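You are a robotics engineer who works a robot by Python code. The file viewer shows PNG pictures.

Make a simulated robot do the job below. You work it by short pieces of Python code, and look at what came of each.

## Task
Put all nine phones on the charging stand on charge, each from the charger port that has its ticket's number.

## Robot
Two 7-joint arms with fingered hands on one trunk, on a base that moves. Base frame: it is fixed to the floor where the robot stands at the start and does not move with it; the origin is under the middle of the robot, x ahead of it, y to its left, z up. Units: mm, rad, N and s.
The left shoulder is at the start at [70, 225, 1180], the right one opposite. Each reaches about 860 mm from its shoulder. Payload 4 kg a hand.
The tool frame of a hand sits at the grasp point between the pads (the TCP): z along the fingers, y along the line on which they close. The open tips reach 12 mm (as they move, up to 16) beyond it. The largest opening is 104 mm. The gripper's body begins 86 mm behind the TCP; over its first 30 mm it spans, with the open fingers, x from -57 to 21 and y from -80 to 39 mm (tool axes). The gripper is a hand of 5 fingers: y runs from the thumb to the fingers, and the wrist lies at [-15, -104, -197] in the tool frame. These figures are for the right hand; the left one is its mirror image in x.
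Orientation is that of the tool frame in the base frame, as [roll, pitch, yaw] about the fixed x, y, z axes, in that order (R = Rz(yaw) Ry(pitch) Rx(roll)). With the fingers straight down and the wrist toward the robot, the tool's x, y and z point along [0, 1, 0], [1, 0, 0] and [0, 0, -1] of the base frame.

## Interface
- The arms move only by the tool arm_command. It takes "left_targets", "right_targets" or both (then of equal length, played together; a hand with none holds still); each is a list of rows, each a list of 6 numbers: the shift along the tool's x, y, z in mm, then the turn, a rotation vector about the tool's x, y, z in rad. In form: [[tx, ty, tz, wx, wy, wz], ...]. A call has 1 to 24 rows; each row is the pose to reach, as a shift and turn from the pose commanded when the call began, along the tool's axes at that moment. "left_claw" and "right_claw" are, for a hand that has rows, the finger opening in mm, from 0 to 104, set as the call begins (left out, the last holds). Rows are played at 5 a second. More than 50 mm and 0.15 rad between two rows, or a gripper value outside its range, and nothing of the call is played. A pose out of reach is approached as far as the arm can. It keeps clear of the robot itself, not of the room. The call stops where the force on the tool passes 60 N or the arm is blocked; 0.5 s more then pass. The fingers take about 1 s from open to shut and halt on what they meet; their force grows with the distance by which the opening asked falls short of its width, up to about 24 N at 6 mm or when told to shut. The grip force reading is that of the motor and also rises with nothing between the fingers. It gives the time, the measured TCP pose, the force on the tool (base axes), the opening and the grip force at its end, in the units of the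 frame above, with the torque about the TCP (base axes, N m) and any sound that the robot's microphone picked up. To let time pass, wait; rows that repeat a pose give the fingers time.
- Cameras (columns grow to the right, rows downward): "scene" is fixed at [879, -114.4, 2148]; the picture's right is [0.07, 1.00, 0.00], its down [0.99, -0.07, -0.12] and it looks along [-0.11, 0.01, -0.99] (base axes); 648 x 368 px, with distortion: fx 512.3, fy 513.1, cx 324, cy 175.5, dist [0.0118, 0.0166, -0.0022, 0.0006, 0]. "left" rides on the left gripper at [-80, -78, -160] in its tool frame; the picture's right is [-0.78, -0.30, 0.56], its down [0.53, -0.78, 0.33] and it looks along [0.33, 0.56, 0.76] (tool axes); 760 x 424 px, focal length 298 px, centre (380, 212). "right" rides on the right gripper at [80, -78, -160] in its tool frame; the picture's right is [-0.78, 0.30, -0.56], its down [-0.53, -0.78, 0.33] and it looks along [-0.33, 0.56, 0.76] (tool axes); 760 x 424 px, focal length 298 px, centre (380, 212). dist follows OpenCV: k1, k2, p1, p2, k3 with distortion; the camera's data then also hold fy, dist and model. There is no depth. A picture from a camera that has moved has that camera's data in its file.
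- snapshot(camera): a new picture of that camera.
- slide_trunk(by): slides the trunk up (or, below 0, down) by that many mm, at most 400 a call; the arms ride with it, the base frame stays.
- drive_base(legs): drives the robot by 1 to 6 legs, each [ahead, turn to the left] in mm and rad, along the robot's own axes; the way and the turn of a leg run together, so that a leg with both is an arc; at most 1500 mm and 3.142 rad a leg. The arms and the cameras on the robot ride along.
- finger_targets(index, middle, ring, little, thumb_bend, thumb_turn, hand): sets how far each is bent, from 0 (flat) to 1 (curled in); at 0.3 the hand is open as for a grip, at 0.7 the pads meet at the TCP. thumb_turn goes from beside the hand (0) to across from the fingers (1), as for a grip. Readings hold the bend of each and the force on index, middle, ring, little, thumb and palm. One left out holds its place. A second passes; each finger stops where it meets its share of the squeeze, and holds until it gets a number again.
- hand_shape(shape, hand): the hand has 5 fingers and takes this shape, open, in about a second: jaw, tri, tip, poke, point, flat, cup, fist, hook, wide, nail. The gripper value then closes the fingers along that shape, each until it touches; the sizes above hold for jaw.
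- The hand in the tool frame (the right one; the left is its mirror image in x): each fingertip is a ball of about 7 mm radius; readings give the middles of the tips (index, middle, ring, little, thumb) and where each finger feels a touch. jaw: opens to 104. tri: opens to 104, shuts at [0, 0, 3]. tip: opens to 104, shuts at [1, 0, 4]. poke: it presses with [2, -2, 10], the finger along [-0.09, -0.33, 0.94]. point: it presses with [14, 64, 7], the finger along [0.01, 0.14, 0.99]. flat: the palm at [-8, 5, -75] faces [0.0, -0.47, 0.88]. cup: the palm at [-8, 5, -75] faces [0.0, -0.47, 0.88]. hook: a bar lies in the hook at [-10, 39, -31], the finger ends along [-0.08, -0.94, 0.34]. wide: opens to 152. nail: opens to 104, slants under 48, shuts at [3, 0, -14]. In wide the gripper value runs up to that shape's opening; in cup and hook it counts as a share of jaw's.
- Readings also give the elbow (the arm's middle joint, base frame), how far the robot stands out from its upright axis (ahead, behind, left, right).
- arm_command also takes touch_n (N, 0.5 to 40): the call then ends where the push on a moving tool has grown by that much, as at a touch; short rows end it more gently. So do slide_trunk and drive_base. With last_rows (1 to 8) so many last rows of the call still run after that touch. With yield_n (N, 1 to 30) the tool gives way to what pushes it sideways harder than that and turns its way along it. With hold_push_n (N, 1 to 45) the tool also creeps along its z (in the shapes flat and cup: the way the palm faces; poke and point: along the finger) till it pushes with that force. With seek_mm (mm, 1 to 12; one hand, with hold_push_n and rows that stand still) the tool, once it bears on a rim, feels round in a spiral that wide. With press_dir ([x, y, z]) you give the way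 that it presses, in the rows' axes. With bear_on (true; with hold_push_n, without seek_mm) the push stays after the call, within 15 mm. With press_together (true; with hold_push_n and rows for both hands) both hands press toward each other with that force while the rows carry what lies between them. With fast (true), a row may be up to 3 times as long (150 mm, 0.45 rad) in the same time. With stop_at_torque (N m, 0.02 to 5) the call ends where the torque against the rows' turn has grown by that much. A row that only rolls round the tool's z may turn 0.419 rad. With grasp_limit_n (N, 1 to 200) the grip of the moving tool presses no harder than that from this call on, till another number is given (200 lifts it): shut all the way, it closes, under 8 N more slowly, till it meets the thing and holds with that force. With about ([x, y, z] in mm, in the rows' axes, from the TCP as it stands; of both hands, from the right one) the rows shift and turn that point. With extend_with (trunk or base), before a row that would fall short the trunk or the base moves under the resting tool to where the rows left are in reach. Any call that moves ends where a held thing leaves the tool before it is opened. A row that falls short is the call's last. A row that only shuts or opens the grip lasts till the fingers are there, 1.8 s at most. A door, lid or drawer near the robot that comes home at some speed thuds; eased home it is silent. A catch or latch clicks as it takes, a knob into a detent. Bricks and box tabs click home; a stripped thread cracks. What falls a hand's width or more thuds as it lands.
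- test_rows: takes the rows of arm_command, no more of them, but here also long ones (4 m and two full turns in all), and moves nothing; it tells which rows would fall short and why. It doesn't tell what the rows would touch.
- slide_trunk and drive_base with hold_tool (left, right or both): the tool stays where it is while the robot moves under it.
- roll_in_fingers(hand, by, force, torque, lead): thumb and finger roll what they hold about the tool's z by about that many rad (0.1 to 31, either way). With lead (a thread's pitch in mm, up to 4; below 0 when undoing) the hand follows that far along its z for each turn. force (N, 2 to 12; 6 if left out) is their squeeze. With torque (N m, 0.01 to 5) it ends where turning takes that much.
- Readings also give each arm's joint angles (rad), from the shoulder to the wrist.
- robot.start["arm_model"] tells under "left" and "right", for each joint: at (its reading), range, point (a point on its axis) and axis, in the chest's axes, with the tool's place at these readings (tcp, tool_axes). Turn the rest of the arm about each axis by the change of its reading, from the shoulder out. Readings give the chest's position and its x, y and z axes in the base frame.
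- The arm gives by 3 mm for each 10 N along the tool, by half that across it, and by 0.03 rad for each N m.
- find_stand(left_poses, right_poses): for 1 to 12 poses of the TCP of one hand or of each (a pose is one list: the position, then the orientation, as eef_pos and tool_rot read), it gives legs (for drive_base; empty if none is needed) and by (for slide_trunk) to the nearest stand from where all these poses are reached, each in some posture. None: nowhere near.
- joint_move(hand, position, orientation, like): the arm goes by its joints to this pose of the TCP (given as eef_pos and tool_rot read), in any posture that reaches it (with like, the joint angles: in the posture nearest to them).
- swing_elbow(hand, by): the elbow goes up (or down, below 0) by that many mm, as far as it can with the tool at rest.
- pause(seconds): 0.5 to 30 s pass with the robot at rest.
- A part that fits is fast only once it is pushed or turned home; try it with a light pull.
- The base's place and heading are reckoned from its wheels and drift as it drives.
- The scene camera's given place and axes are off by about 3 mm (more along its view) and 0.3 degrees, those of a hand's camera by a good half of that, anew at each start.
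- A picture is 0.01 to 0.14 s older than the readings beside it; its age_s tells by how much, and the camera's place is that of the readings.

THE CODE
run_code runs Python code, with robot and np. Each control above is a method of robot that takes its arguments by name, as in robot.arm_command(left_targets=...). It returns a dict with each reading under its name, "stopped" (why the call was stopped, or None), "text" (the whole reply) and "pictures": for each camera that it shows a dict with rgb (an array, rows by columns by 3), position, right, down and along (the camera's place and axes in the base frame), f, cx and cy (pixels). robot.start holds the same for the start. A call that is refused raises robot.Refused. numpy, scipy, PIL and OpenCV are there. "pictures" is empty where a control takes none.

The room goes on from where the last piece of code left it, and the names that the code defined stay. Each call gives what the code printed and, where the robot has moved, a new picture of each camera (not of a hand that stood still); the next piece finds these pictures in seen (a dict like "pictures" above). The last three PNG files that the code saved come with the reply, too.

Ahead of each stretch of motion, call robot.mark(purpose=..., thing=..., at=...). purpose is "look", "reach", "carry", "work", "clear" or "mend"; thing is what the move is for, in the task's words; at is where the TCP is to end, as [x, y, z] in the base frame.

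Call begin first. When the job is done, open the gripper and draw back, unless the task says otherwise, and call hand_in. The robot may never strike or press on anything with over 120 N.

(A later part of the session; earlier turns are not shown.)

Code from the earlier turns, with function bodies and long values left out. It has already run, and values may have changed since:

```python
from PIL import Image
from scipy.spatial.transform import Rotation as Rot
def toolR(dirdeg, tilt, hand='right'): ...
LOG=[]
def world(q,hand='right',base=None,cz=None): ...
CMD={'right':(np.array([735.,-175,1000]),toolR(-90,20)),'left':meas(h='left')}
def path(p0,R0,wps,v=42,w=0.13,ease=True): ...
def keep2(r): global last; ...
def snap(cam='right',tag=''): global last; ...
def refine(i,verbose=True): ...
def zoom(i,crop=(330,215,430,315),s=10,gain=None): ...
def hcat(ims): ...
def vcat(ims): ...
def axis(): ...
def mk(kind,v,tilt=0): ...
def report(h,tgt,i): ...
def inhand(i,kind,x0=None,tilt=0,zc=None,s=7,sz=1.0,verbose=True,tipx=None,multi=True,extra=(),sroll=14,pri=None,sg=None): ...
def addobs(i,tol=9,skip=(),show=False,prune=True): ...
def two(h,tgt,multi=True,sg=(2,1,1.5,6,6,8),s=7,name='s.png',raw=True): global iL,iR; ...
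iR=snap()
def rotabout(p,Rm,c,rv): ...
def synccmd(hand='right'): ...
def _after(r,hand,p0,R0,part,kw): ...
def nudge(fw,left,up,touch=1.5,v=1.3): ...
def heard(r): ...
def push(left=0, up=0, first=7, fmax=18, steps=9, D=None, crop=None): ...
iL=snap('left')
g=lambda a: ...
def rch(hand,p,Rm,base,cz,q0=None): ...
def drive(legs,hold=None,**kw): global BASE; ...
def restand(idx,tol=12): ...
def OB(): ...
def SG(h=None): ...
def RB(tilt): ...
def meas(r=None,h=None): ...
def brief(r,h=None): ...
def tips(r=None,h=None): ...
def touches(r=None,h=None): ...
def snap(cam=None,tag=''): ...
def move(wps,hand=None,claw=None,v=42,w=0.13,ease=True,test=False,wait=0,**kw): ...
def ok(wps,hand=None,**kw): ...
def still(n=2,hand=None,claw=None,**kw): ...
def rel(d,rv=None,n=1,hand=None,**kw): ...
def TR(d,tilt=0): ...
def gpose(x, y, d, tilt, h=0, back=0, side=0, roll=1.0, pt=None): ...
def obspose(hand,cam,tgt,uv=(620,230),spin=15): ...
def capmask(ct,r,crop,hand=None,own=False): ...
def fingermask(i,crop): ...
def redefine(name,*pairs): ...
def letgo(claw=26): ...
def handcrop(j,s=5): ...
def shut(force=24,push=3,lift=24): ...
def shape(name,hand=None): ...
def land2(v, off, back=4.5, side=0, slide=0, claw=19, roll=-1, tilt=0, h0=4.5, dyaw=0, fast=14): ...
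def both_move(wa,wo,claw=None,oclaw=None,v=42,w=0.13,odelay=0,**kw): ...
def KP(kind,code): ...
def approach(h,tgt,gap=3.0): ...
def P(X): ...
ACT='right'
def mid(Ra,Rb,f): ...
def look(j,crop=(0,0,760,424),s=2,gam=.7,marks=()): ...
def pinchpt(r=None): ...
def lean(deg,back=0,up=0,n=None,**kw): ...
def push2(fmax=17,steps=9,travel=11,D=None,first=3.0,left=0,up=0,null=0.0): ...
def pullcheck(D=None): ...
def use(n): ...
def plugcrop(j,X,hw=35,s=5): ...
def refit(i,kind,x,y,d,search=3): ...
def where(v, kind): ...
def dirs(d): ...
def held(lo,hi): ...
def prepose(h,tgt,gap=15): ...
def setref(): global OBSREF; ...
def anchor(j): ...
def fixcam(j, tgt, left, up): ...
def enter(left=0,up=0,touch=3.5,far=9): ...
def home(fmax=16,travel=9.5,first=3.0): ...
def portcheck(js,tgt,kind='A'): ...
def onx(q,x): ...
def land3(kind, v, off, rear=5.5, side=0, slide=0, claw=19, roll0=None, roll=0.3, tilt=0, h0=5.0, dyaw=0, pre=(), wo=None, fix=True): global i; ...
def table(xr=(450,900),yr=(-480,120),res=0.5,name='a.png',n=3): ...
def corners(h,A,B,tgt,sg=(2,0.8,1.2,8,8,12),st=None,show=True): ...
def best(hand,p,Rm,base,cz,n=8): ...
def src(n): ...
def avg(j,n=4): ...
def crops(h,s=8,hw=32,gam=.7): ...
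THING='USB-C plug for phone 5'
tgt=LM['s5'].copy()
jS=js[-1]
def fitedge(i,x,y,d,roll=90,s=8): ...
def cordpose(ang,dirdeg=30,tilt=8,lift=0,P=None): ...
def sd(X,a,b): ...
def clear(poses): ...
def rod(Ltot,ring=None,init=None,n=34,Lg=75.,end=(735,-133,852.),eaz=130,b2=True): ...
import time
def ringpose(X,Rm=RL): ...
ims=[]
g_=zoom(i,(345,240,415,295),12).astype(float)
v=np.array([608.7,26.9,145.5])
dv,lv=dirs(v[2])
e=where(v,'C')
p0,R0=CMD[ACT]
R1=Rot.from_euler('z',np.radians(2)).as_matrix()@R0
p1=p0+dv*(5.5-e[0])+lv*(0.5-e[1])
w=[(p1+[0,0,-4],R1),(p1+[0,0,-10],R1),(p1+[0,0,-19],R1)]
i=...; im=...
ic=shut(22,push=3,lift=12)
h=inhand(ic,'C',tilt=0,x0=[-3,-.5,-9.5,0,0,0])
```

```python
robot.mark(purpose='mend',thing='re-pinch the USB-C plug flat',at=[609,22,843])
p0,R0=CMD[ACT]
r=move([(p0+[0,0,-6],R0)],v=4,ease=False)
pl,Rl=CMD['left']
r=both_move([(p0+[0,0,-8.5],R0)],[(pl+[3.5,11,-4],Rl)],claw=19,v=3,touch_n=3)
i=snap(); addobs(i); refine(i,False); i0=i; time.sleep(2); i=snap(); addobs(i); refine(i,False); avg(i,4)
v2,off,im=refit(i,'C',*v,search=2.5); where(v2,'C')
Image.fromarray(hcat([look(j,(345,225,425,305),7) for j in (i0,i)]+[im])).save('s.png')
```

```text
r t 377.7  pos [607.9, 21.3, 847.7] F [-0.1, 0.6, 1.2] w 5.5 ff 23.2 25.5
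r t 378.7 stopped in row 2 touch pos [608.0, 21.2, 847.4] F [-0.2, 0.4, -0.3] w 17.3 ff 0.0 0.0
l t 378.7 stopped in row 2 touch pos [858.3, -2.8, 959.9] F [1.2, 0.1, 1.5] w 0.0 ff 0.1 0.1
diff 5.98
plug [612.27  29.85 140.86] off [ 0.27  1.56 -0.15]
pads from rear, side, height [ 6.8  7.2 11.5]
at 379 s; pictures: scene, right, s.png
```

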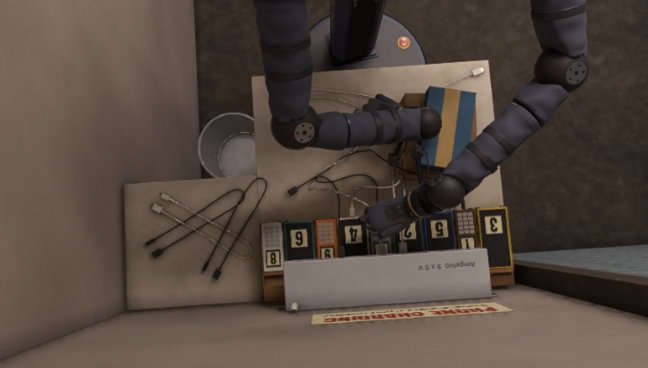

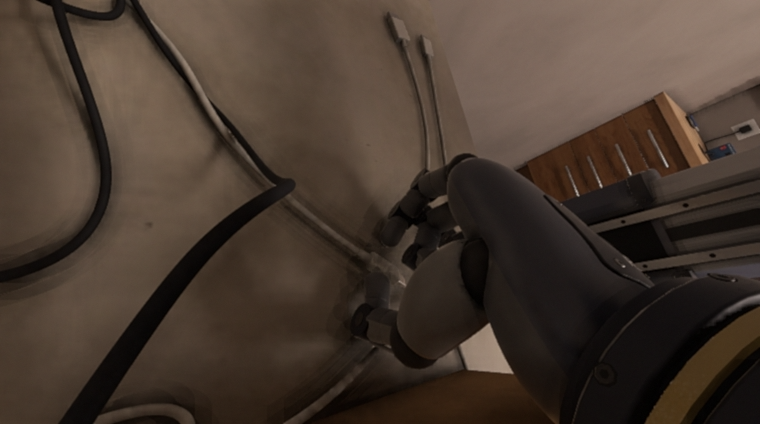

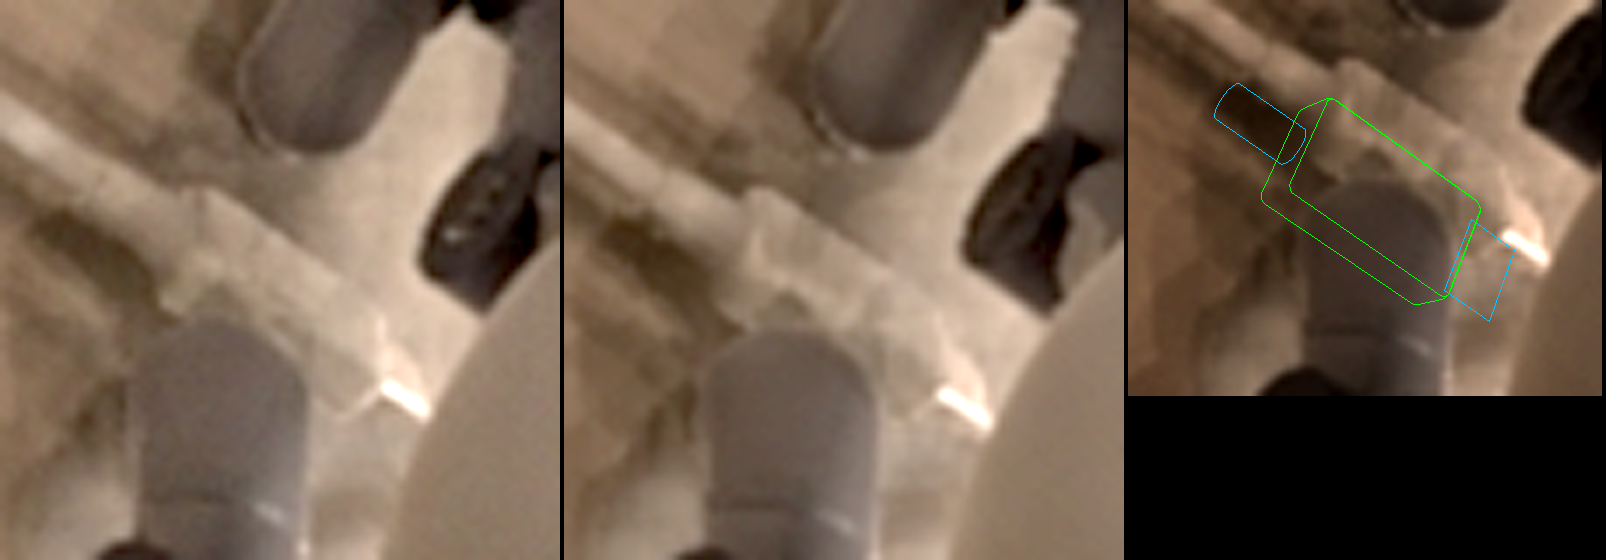

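```python
def leanlook(x=608,y=26,d=146,ros=(135,160),wait=2):
    global i
    time.sleep(wait); i=snap(); addobs(i); refine(i,False); avg(i,5); ims=[]
    for ro in ros:
        u,im=fitedge(i,x,y,d,ro,s=7); where(u[:3],'C'); ims.append(im)
    Image.fromarray(hcat([look(i,(345,228,425,305),7)]+ims)).save('s.png'); return u
pl,Rl=CMD['left']; print(pl,synccmd('left'))
r=move([(pl+[4,12,-4],Rl)],hand='left',v=3.5,touch_n=3)
u=leanlook()
```

```text
cmd-meas [-1.1 -1.4 -0.6] my cmd-meas [-4.9  0.7 -2.2]
[853.45  -2.07 957.66] [857.16  -4.23 959.29]
l t 380.8  pos [862.1, 6.8, 955.0] F [-0.6, -0.1, 0.0] w 0.0 ff 0.0 0.0
diff 4.07
edge fit [610.91  23.87 148.49 108.37] 543
pads from rear, side, height [10.4  1.8 13. ]
edge fit [610.11  27.23 138.24 151.53] 506
pads from rear, side, height [ 7.2  3.7 13. ]
at 381 s; pictures: scene, left, s.png
```

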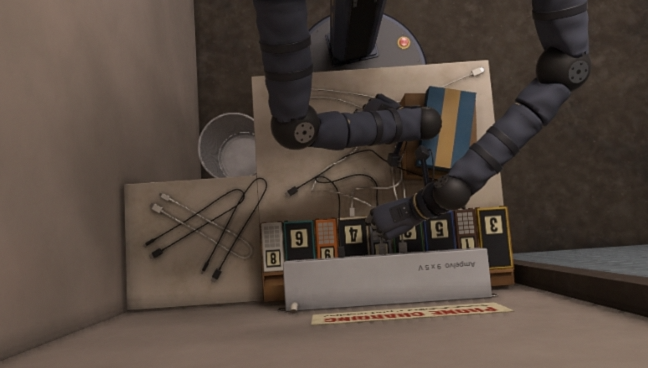

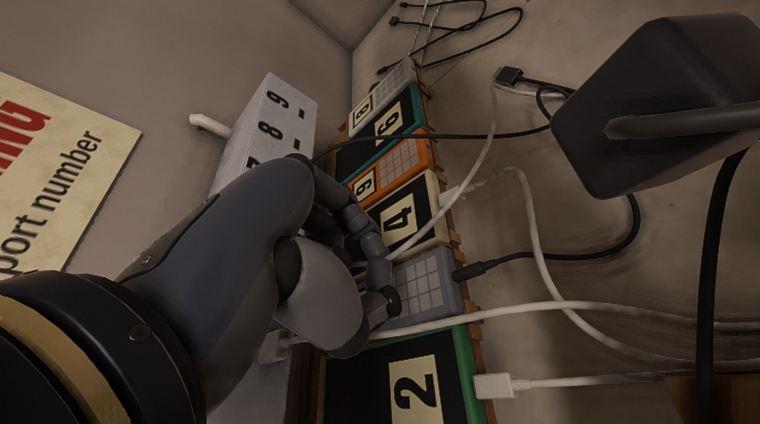

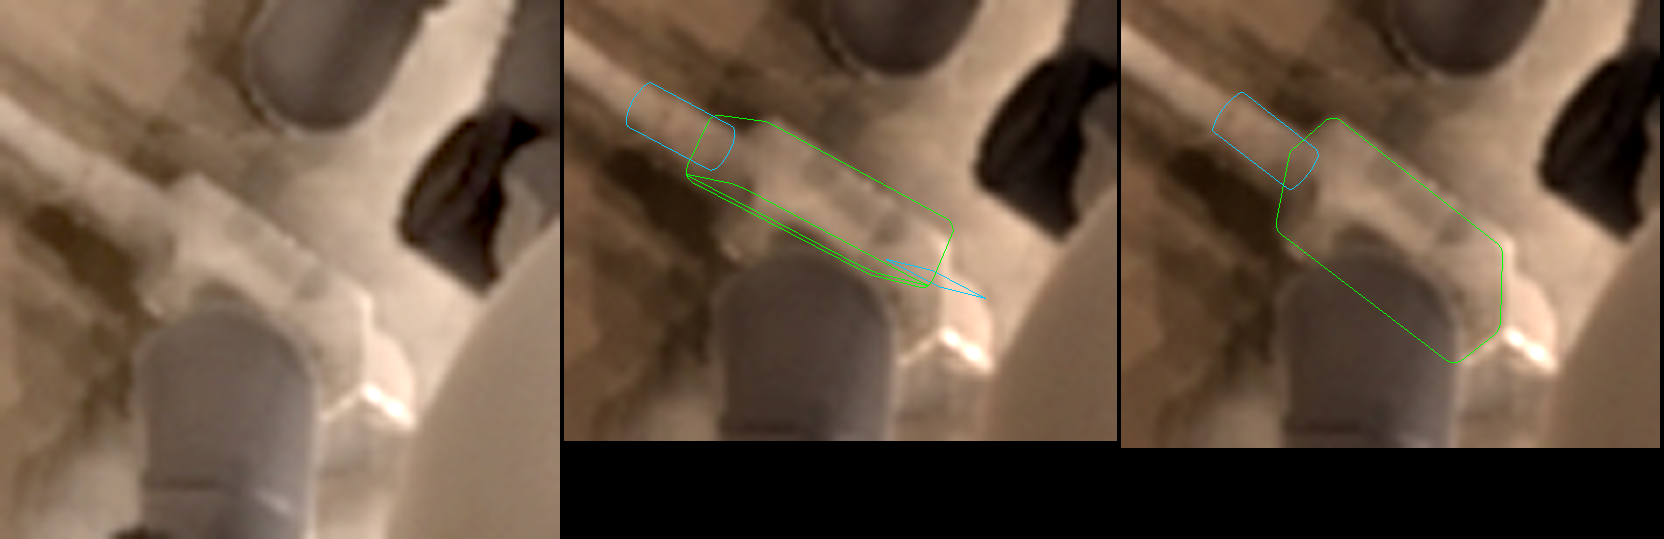

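```python
pl,Rl=CMD['left']
r=move([(pl+[4,12,-3],Rl)],hand='left',v=4,touch_n=3)
r=keep2(robot.pause(seconds=1.2))
u=leanlook(610,27,141,(150,175),wait=0)
```

```text
l t 382.3  pos [865.2, 20.4, 950.9] F [-0.5, -1.9, 1.4] w 0.0 ff 0.0 0.0
diff 3.97
edge fit [610.04  27.52 137.53 148.63] 545
pads from rear, side, height [ 6.9  4.  13. ]
edge fit [610.03  27.48 137.67 149.56] 570
pads from rear, side, height [ 7.  4. 13.]
at 383 s; pictures: scene, left, s.png
```

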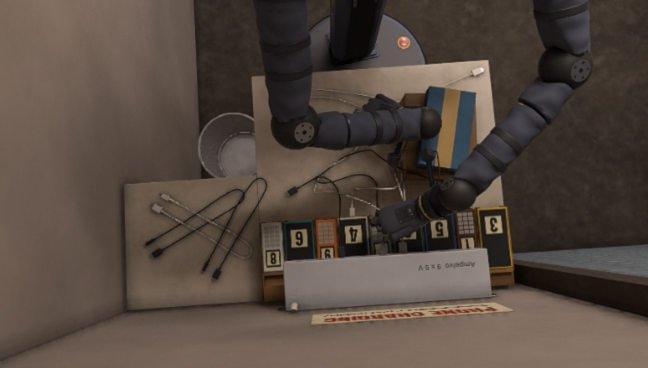

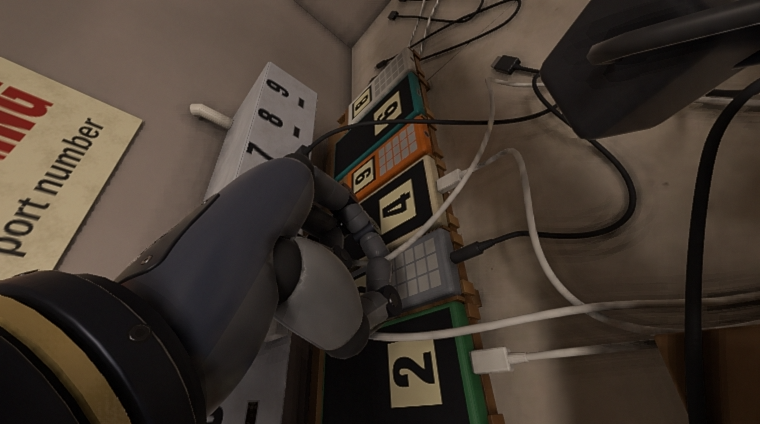

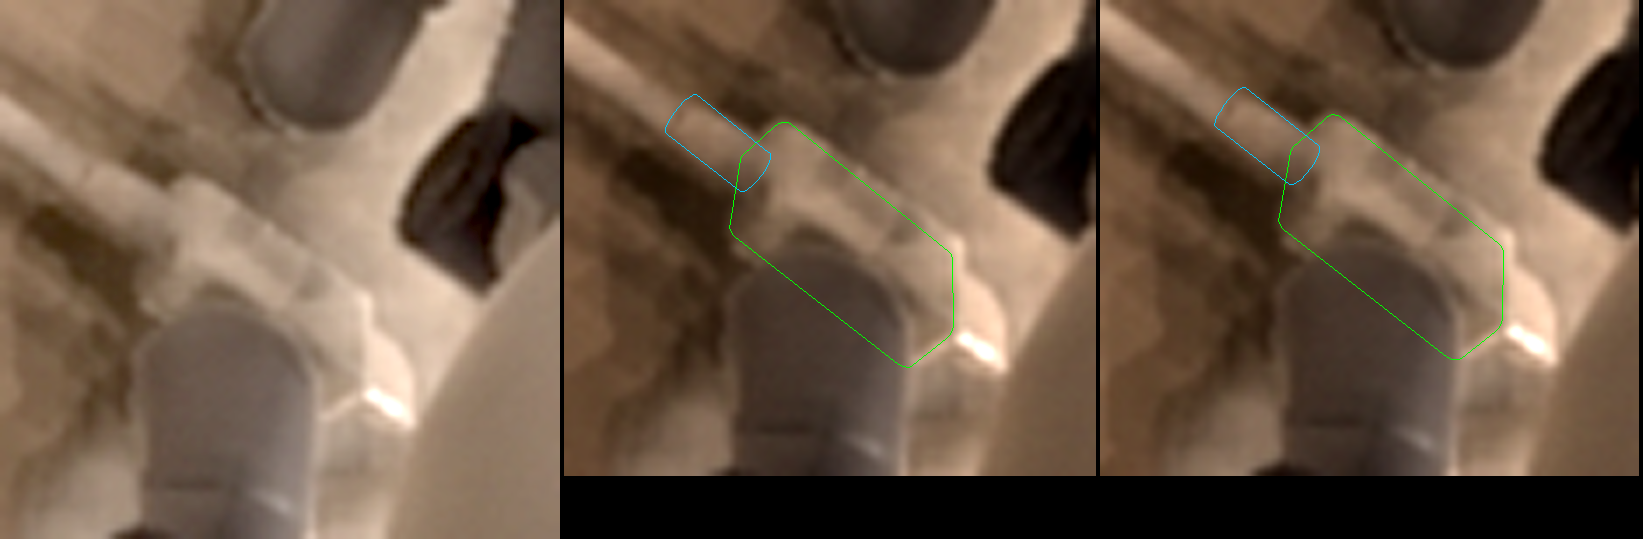

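```python
p0,R0=CMD[ACT]; dv,lv=dirs(140); c0=p0+R0@pinchpt()
p1,R1=rotabout(p0,R0,c0,np.radians([0,0,-4]))
r=move([(p1-5.5*lv-1*dv+[0,0,0.5],R1)],v=3,w=.04,claw=22,touch_n=3); tips()
u=leanlook(610.5,28,139,(150,175),wait=2)
```

```text
r t 384.4  pos [612.4, 25.2, 847.7] F [0.2, -0.1, 0.3] w 21.7 ff 0.0 0.1
tips [  2.   17.6 -15.1] [  2.  -18.5 -15. ]
diff 2.07
edge fit [613.51  25.27 136.46 118.92] 2292
pads from rear, side, height [ 8.7 -2.  11.5]
edge fit [613.32  27.85 136.62 157.21] 1773
pads from rear, side, height [ 6.8 -0.3 11.5]
at 385 s; pictures: scene, right, s.png
```

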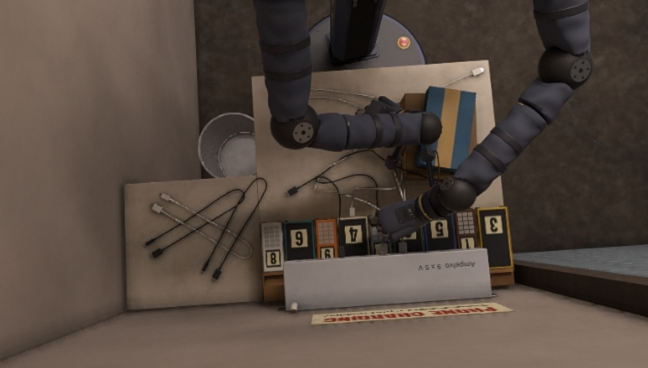

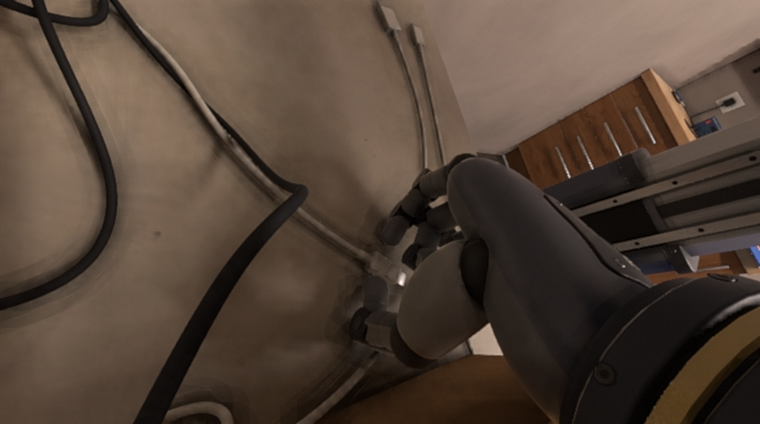

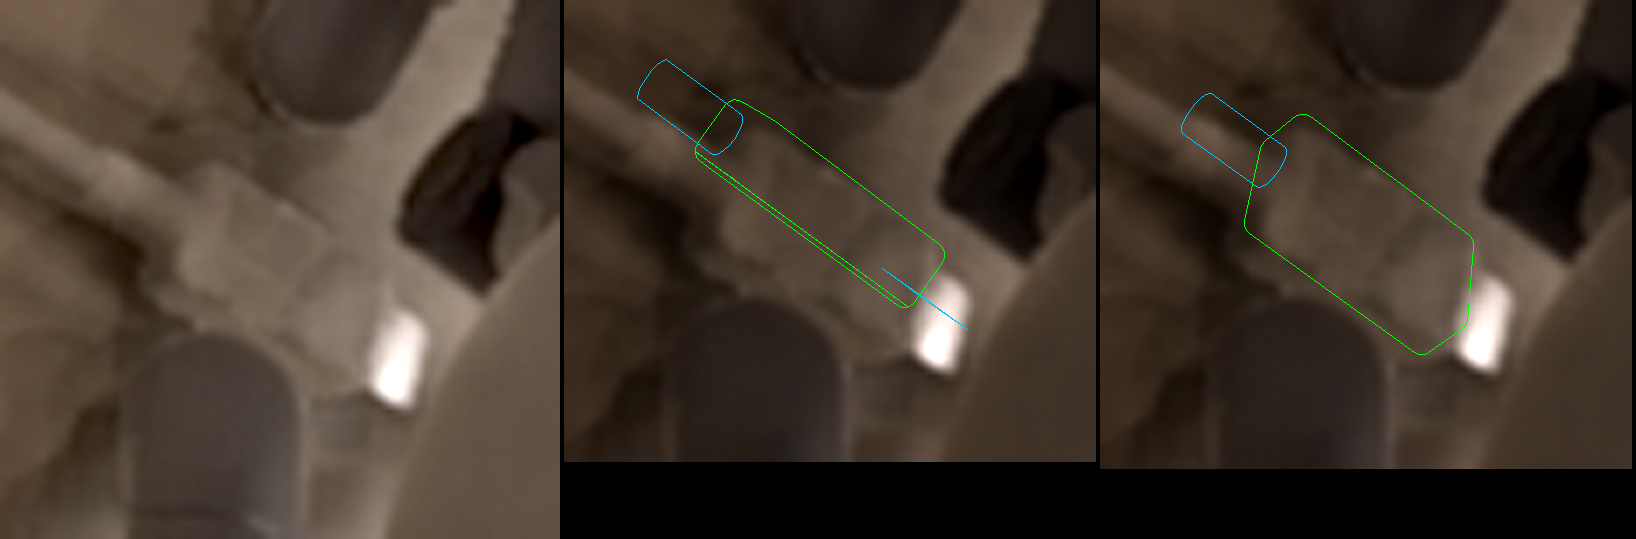

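```python
v2,off,im=refit(i,'C',612,29,139,search=1.5); e=where(v2,'C'); p0,R0=CMD[ACT]; dv,lv=dirs(139)
p1=p0+dv*float(np.clip(5.5-e[0],-1.5,1.5))*.6
r=move([(p1+[0,0,-2],R0),(p1+[0,0,-9],R0)],v=3,ease=False,touch_n=2.5); tips(); touches()
ic=shut(20,push=3,lift=12); print(last['right_width'],last['left_force'])
h=inhand(ic,'C',tilt=0,x0=[-2,-.5,-9.5,0,0,0]); Image.fromarray(hcat([im,h['im']])).save('t.png')
```

```text
plug [612.44  28.98 138.85] off [ 1.67  0.35 -1.72]
pads from rear, side, height [ 5.4  0.2 11.5]
r t 385.8 stopped in row 4 touch pos [613.2, 24.1, 842.7] F [0.1, 1.5, 1.2] w 22.0 ff 1.3 0.1
tips [  3.2  17.8 -14.4] [  2.  -18.5 -15. ]
touch [(0, [5.5, 13.7, -7.5], [609, 10, 850])]
r t 386.4  pos [613.2, 24.1, 842.6] F [-0.4, 0.3, 3.6] w 22.1 ff 2.5 0.0
r t 387.7  pos [611.1, 24.1, 842.4] F [0.7, -0.8, 1.4] w 9.9 ff 4.2 3.0
tips [  3.7   9.4 -13.7] [  3.3 -13.1 -16.1]
r t 388.6  pos [612.0, 24.9, 844.6] F [-0.9, -1.4, 4.3] w 6.7 ff 21.0 17.3
tips [  3.7   9.4 -13.7] [  3.3 -12.7 -15.1]
r t 389.2  pos [612.5, 24.3, 854.7] F [0.3, -0.3, -0.1] w 5.6 ff 16.7 16.7
tips [  3.5   8.5 -12.7] [  3.3 -12.7 -15.1]
touch [(0, [1.6, 3.6, -8.7], [612, 20, 863]), (4, [0.4, -8.5, -9.5], [618, 31, 864])]
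5.6 [-0.1, -1.0, 0.8]
inhand 467 [ -3.11  -1.73  -9.82   0.14  -6.01 -17.36] prior [ 3.4 -1.7 -8.7] tip [-19.75  -1.69  -8.07] cost 157
at 389 s; pictures: scene, right, s.png, t.png
```

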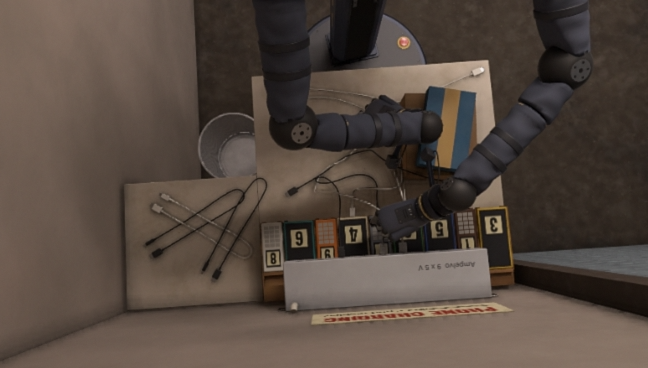

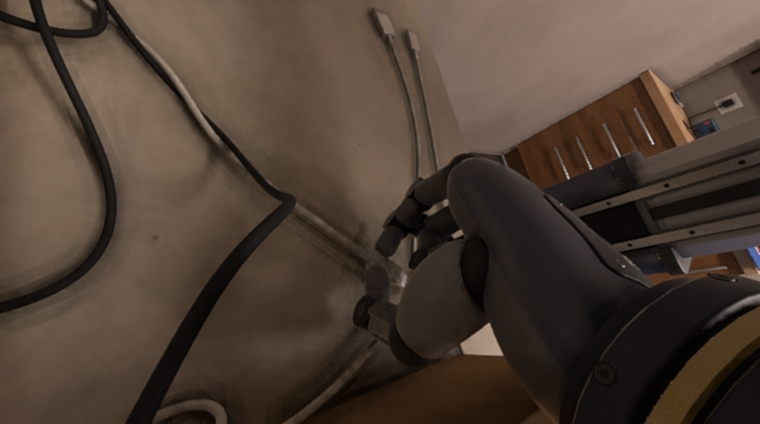

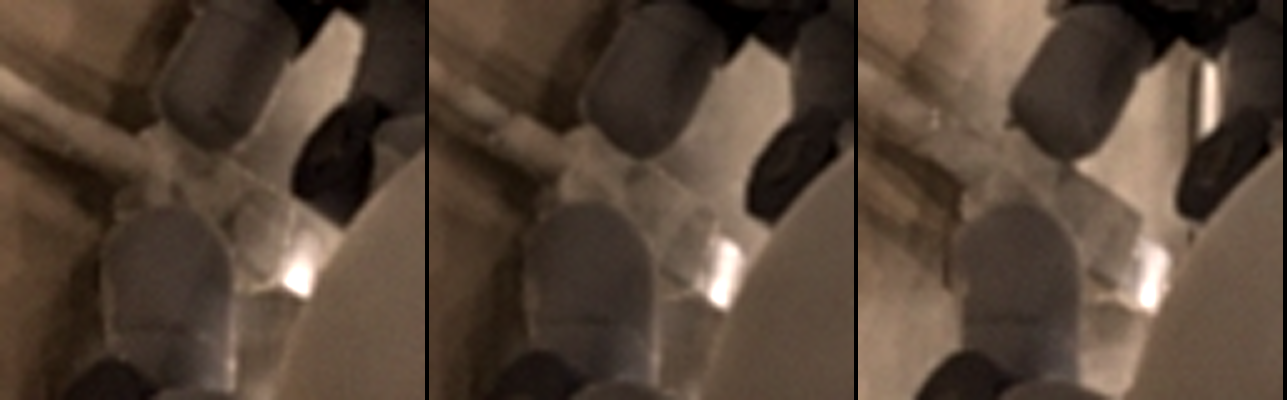

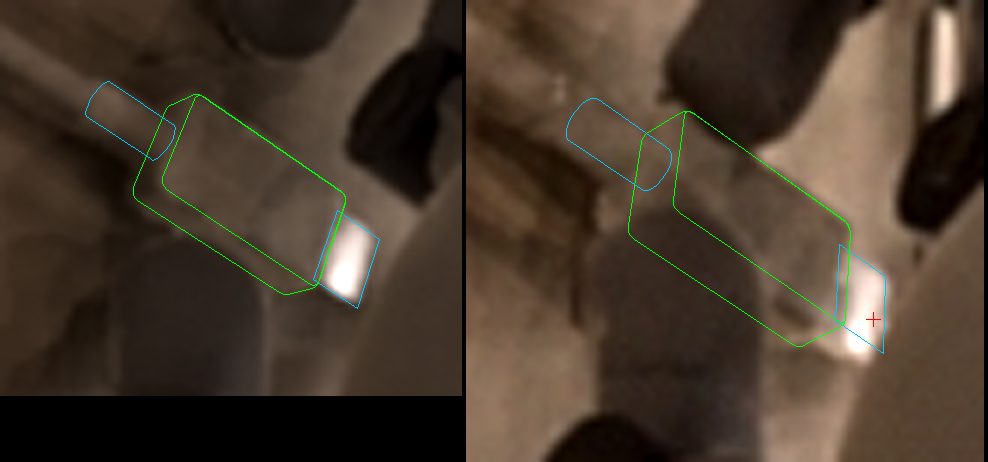

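```python
pr,Rr,ptsR=world(np.array(last['right_joint angles']),'right'); camr=pr+Rr@[80,-78,-160]
pl,Rl=CMD['left']; po,Ro=obspose('left',(678,226,1098),tgt+[-14,0,0]); print(po)
wl=[(np.array([862,-2,958.]),mid(Rl,toolR(8,5,'left'),.3)),(np.array([862,-2,995.]),toolR(8,5,'left')),(np.array([864,60,1040.]),toolR(5,10,'left')),(np.array([865,190,1050.]),mid(toolR(5,10,'left'),Ro,.5)),(po,Ro)]
print(clear(path(*CMD['left'],wl,v=30)))
robot.mark(purpose='clear',thing='cord for phone 5',at=po.round().tolist())
if ok(wl,'left'):
    r=move(wl,hand='left',claw=18,v=34,grasp_limit_n=24)
    jl=setref(); Image.fromarray(look(jl,(480,100,760,340),4,marks=[tgt,tgt-[45,0,0]])).save('s.png'); print(last['right_width'],last['right_finger forces'])
```

```text
[ 859.29  248.12 1029.25]
[ 80. 180.  90.  98.]
l t 392.5  pos [862.3, 249.7, 1018.5] F [0.3, 0.3, -0.5] w 18.4 ff 0.0 0.1
pic 468 ['p1', 'p2', 'p3', 't2', 't1', 's3', 't3'] shift [0.8 1.  0.3] rot [-0.2 -0.  -1.9] rms 0.34
5.6 [17.9, 0.0, 0.1, 0.0, 18.0, 0.0]
at 393 s; pictures: scene, left, s.png
```

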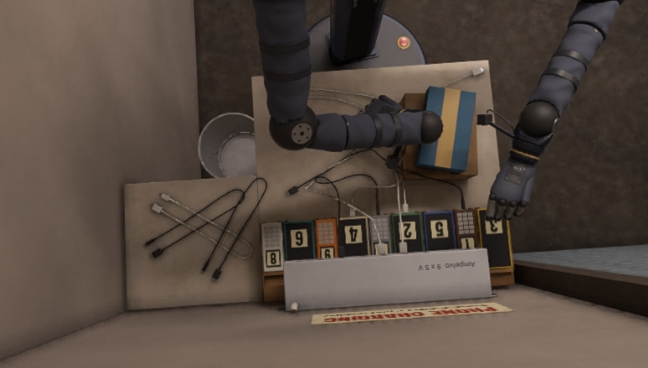

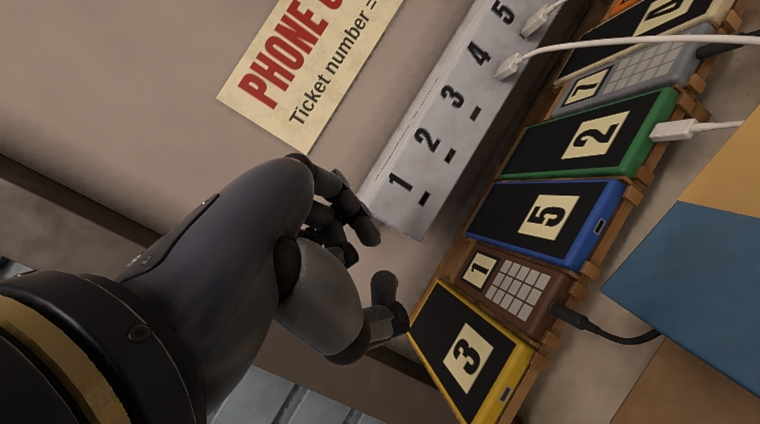

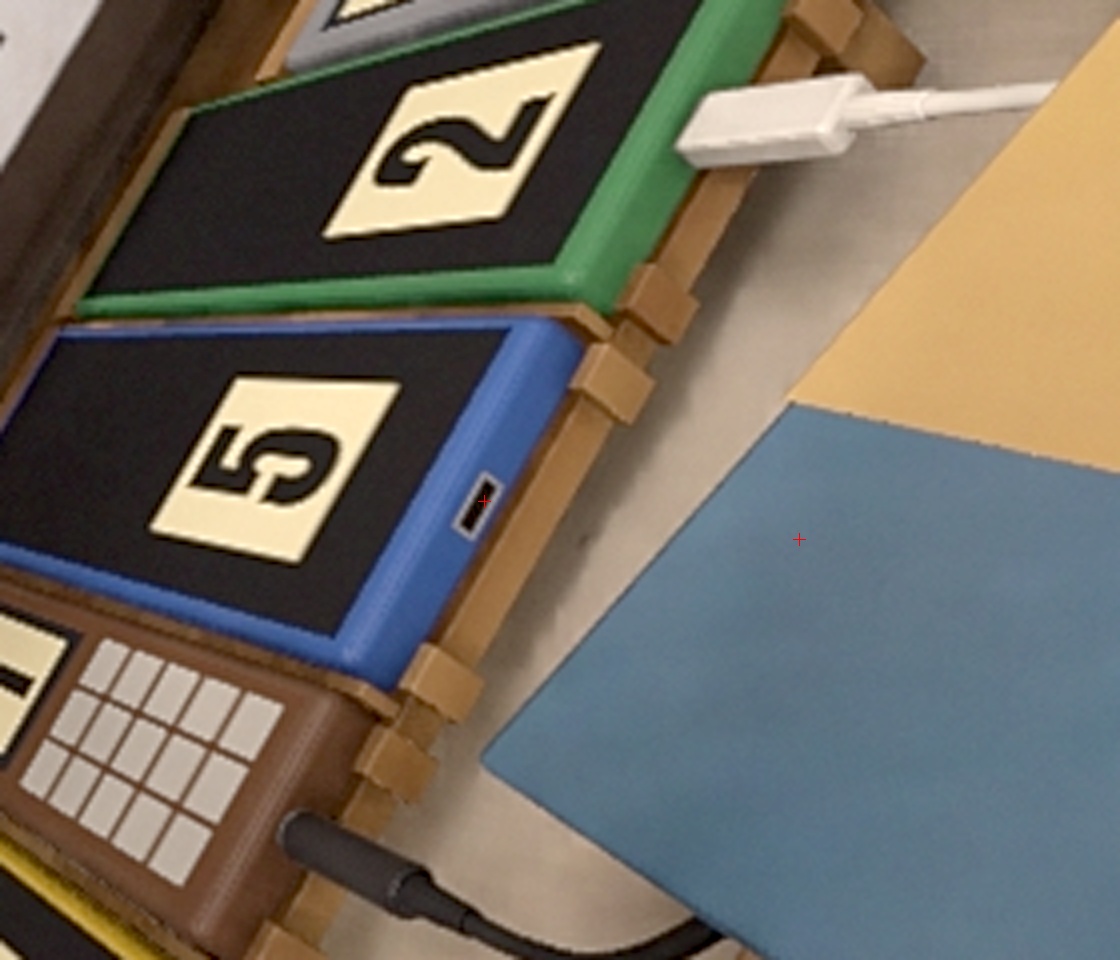

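```python
CMD['left']=(synccmd('left'),meas(None,'left')[1]); pl,Rl=CMD['left']
hp=mk('C',[-3.1,-1.7,-9.8,0,-4,-10],0); pp,Rp=prepose(hp,tgt,14); print(pp)
robot.mark(purpose='carry',thing=THING,at=pp.round().tolist())
w1=[(np.array([616,18,900.]),TR(132,0)),(np.array([650,22,965.]),TR(105,0))]
w2=[(np.array([715,70,1005.]),TR(60,0)),(np.array([785,130,1000.]),TR(14,0)),(pp+[-3,0,50],Rp),(pp,Rp)]
if ok(w1+w2) and ok([(pl+[30,8,16],Rl)],'left'):
    r=both_move(w1,[(pl+[30,8,16],Rl)],v=34); jl=setref()
    i=snap(); Image.fromarray(hcat([look(jl,(520,120,760,320),3,marks=[tgt,tgt-[45,0,0]]),handcrop(i)])).save('s.png'); print(last['right_width'],last['right_finger forces'])
```

```text
cmd-meas [-0.4  0.3  0.3] my cmd-meas [-3.  -1.6 10.7]
[810.98 155.28 896.87]
r t 394.2  pos [650.6, 22.6, 963.3] F [-0.9, -0.2, -0.3] w 5.6 ff 18.0 18.0
l t 394.2  pos [892.2, 257.9, 1034.7] F [-0.3, 0.9, -0.5] w 18.4 ff 0.1 0.1
pic 469 ['p1', 'p2', 'p3', 't7', 't2'] shift [ 2.2  0.4 -0.8] rot [-0.6  0.  -1.5] rms 0.24
5.6 [18.0, 0.0, 0.0, 0.1, 18.0, 0.0]
at 394 s; pictures: scene, right, left, s.png
```

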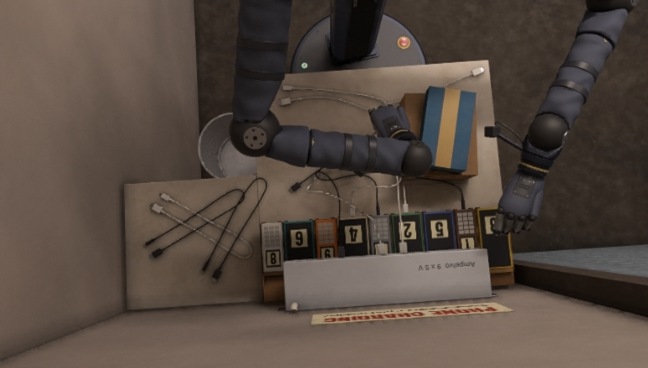

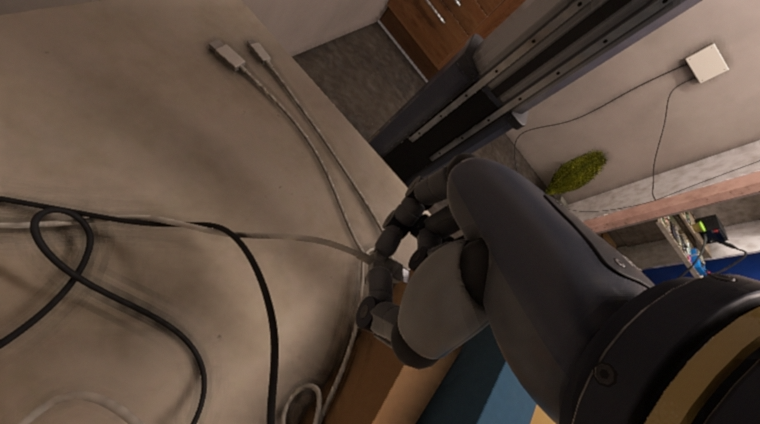

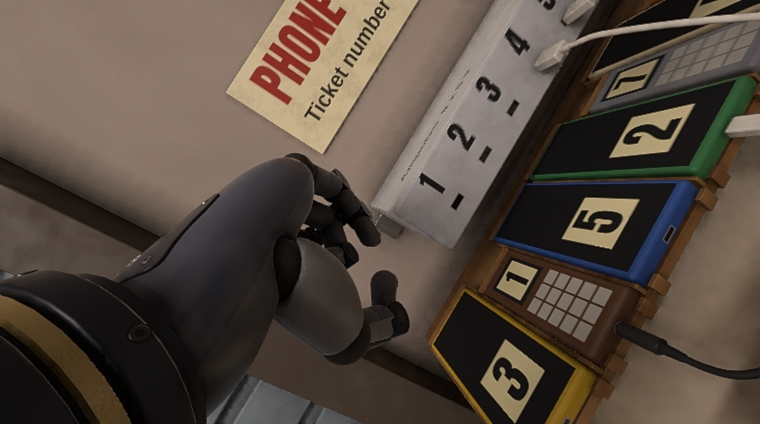

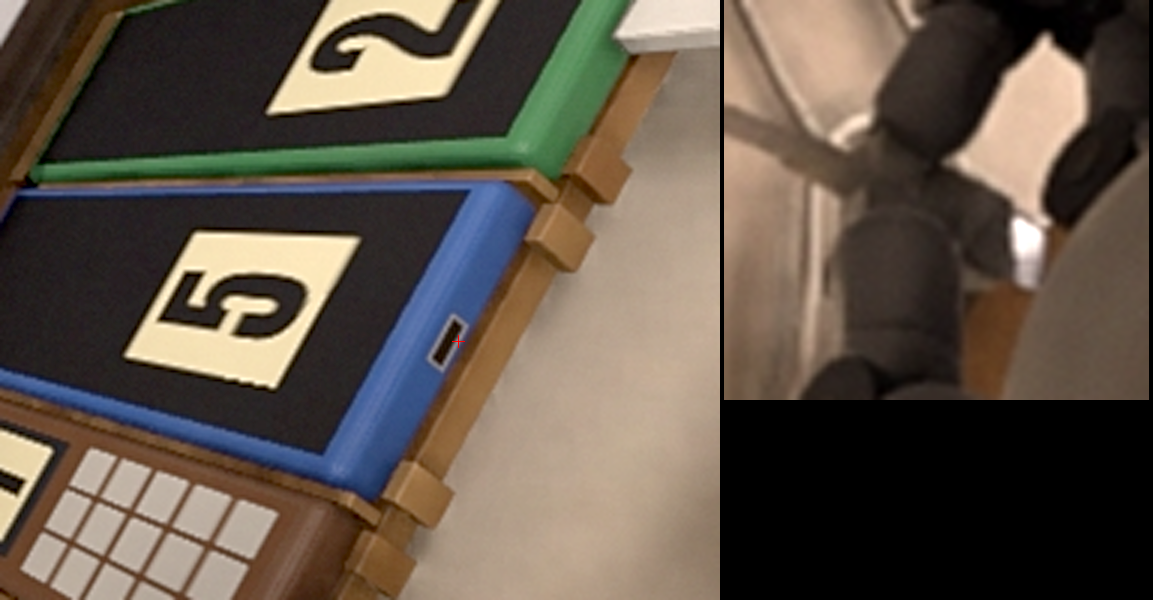

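```python
if ok(w2):
    r=move(w2,v=30); print(held(3,10)); tips(); h=two(hp,tgt,sg=(2,1,1.5,6,6,10),s=8); report(h,tgt,iR)
```

```text
r t 398.2  pos [810.9, 155.1, 894.1] F [0.2, -0.3, 0.5] w 5.6 ff 17.5 17.8
True
tips [  4.4   9.6 -13.2] [  3.3 -13.4 -14.5]
fit2 [ -1.22  -2.96  -8.79  -1.23  -5.51 -15.87] tip [-17.88  -3.32  -7.18] cost 499
tip vs socket (in,left,up) [-14.6  -1.1  -6. ] roll,pitch-up,yaw [-10.5  -3.6  -1. ]
[] 4
tip vs socket (in,left,up) [-14.6  -1.1  -6. ] roll,pitch-up,yaw [-10.5  -3.6  -1. ]
at 398 s; pictures: scene, right, s.png
```

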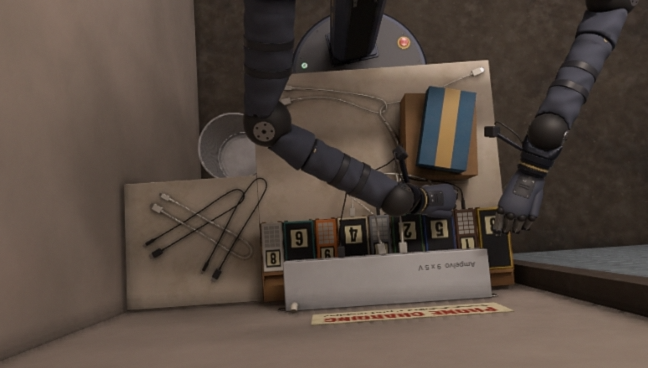

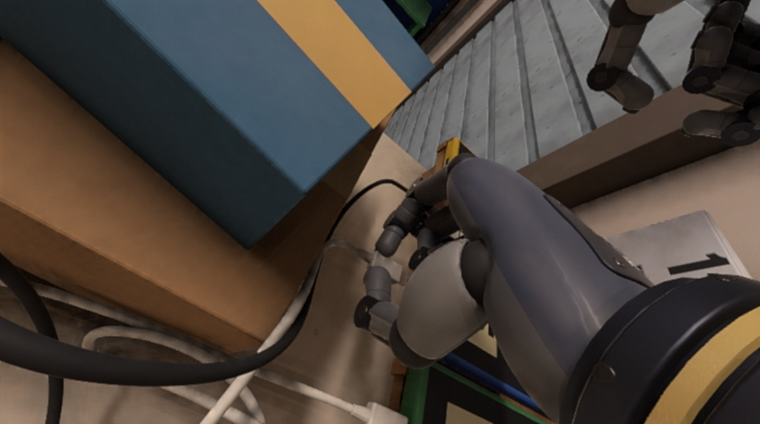

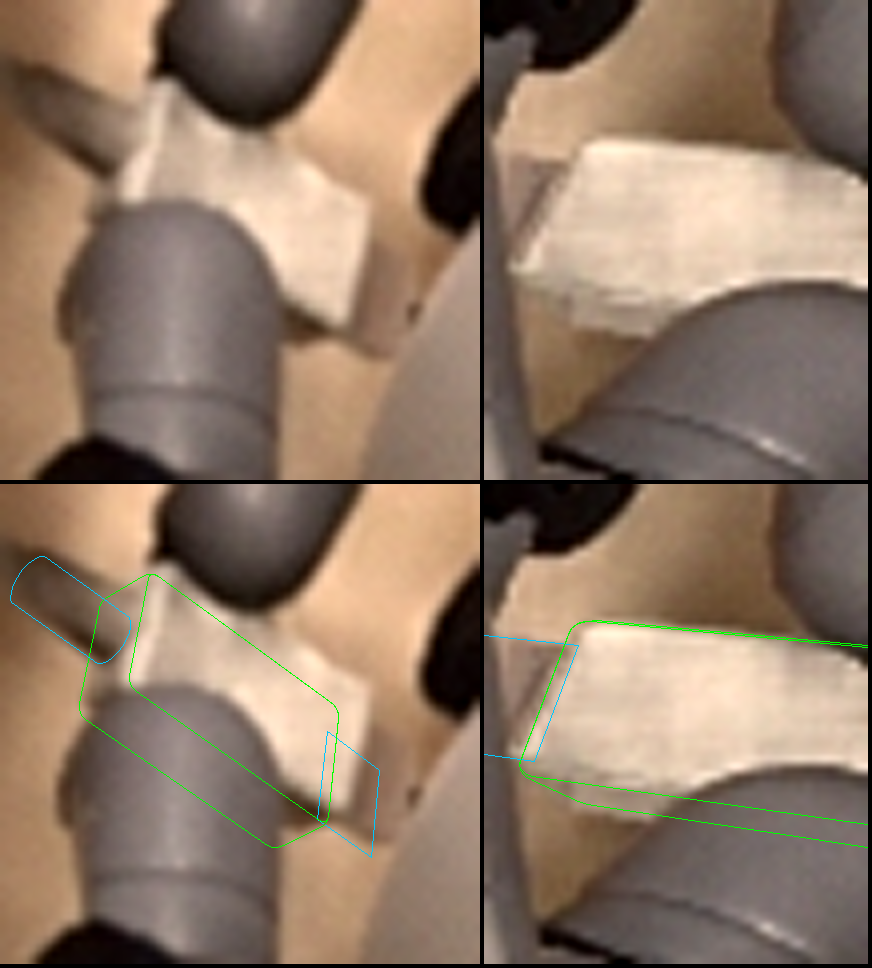

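```python
def scene(crop=(280,80,500,270),s=6,n=6,name='a.png'):
    global jS
    js=[snap('scene') for _ in range(n)]; jS=js[-1]; LOG[jS]['c']=dict(LOG[jS]['c']); LOG[jS]['c']['rgb']=np.mean([LOG[j]['c']['rgb'] for j in js],0).astype(np.uint8)
    Image.fromarray(look(jS,crop,s,gam=.7)).save(name)
scene()
Image.fromarray(look(iL,marks=[tgt])).save('s.png'); Image.fromarray(look(iR)).save('t.png')
```

```text
at 399 s; pictures: a.png, s.png, t.png
```

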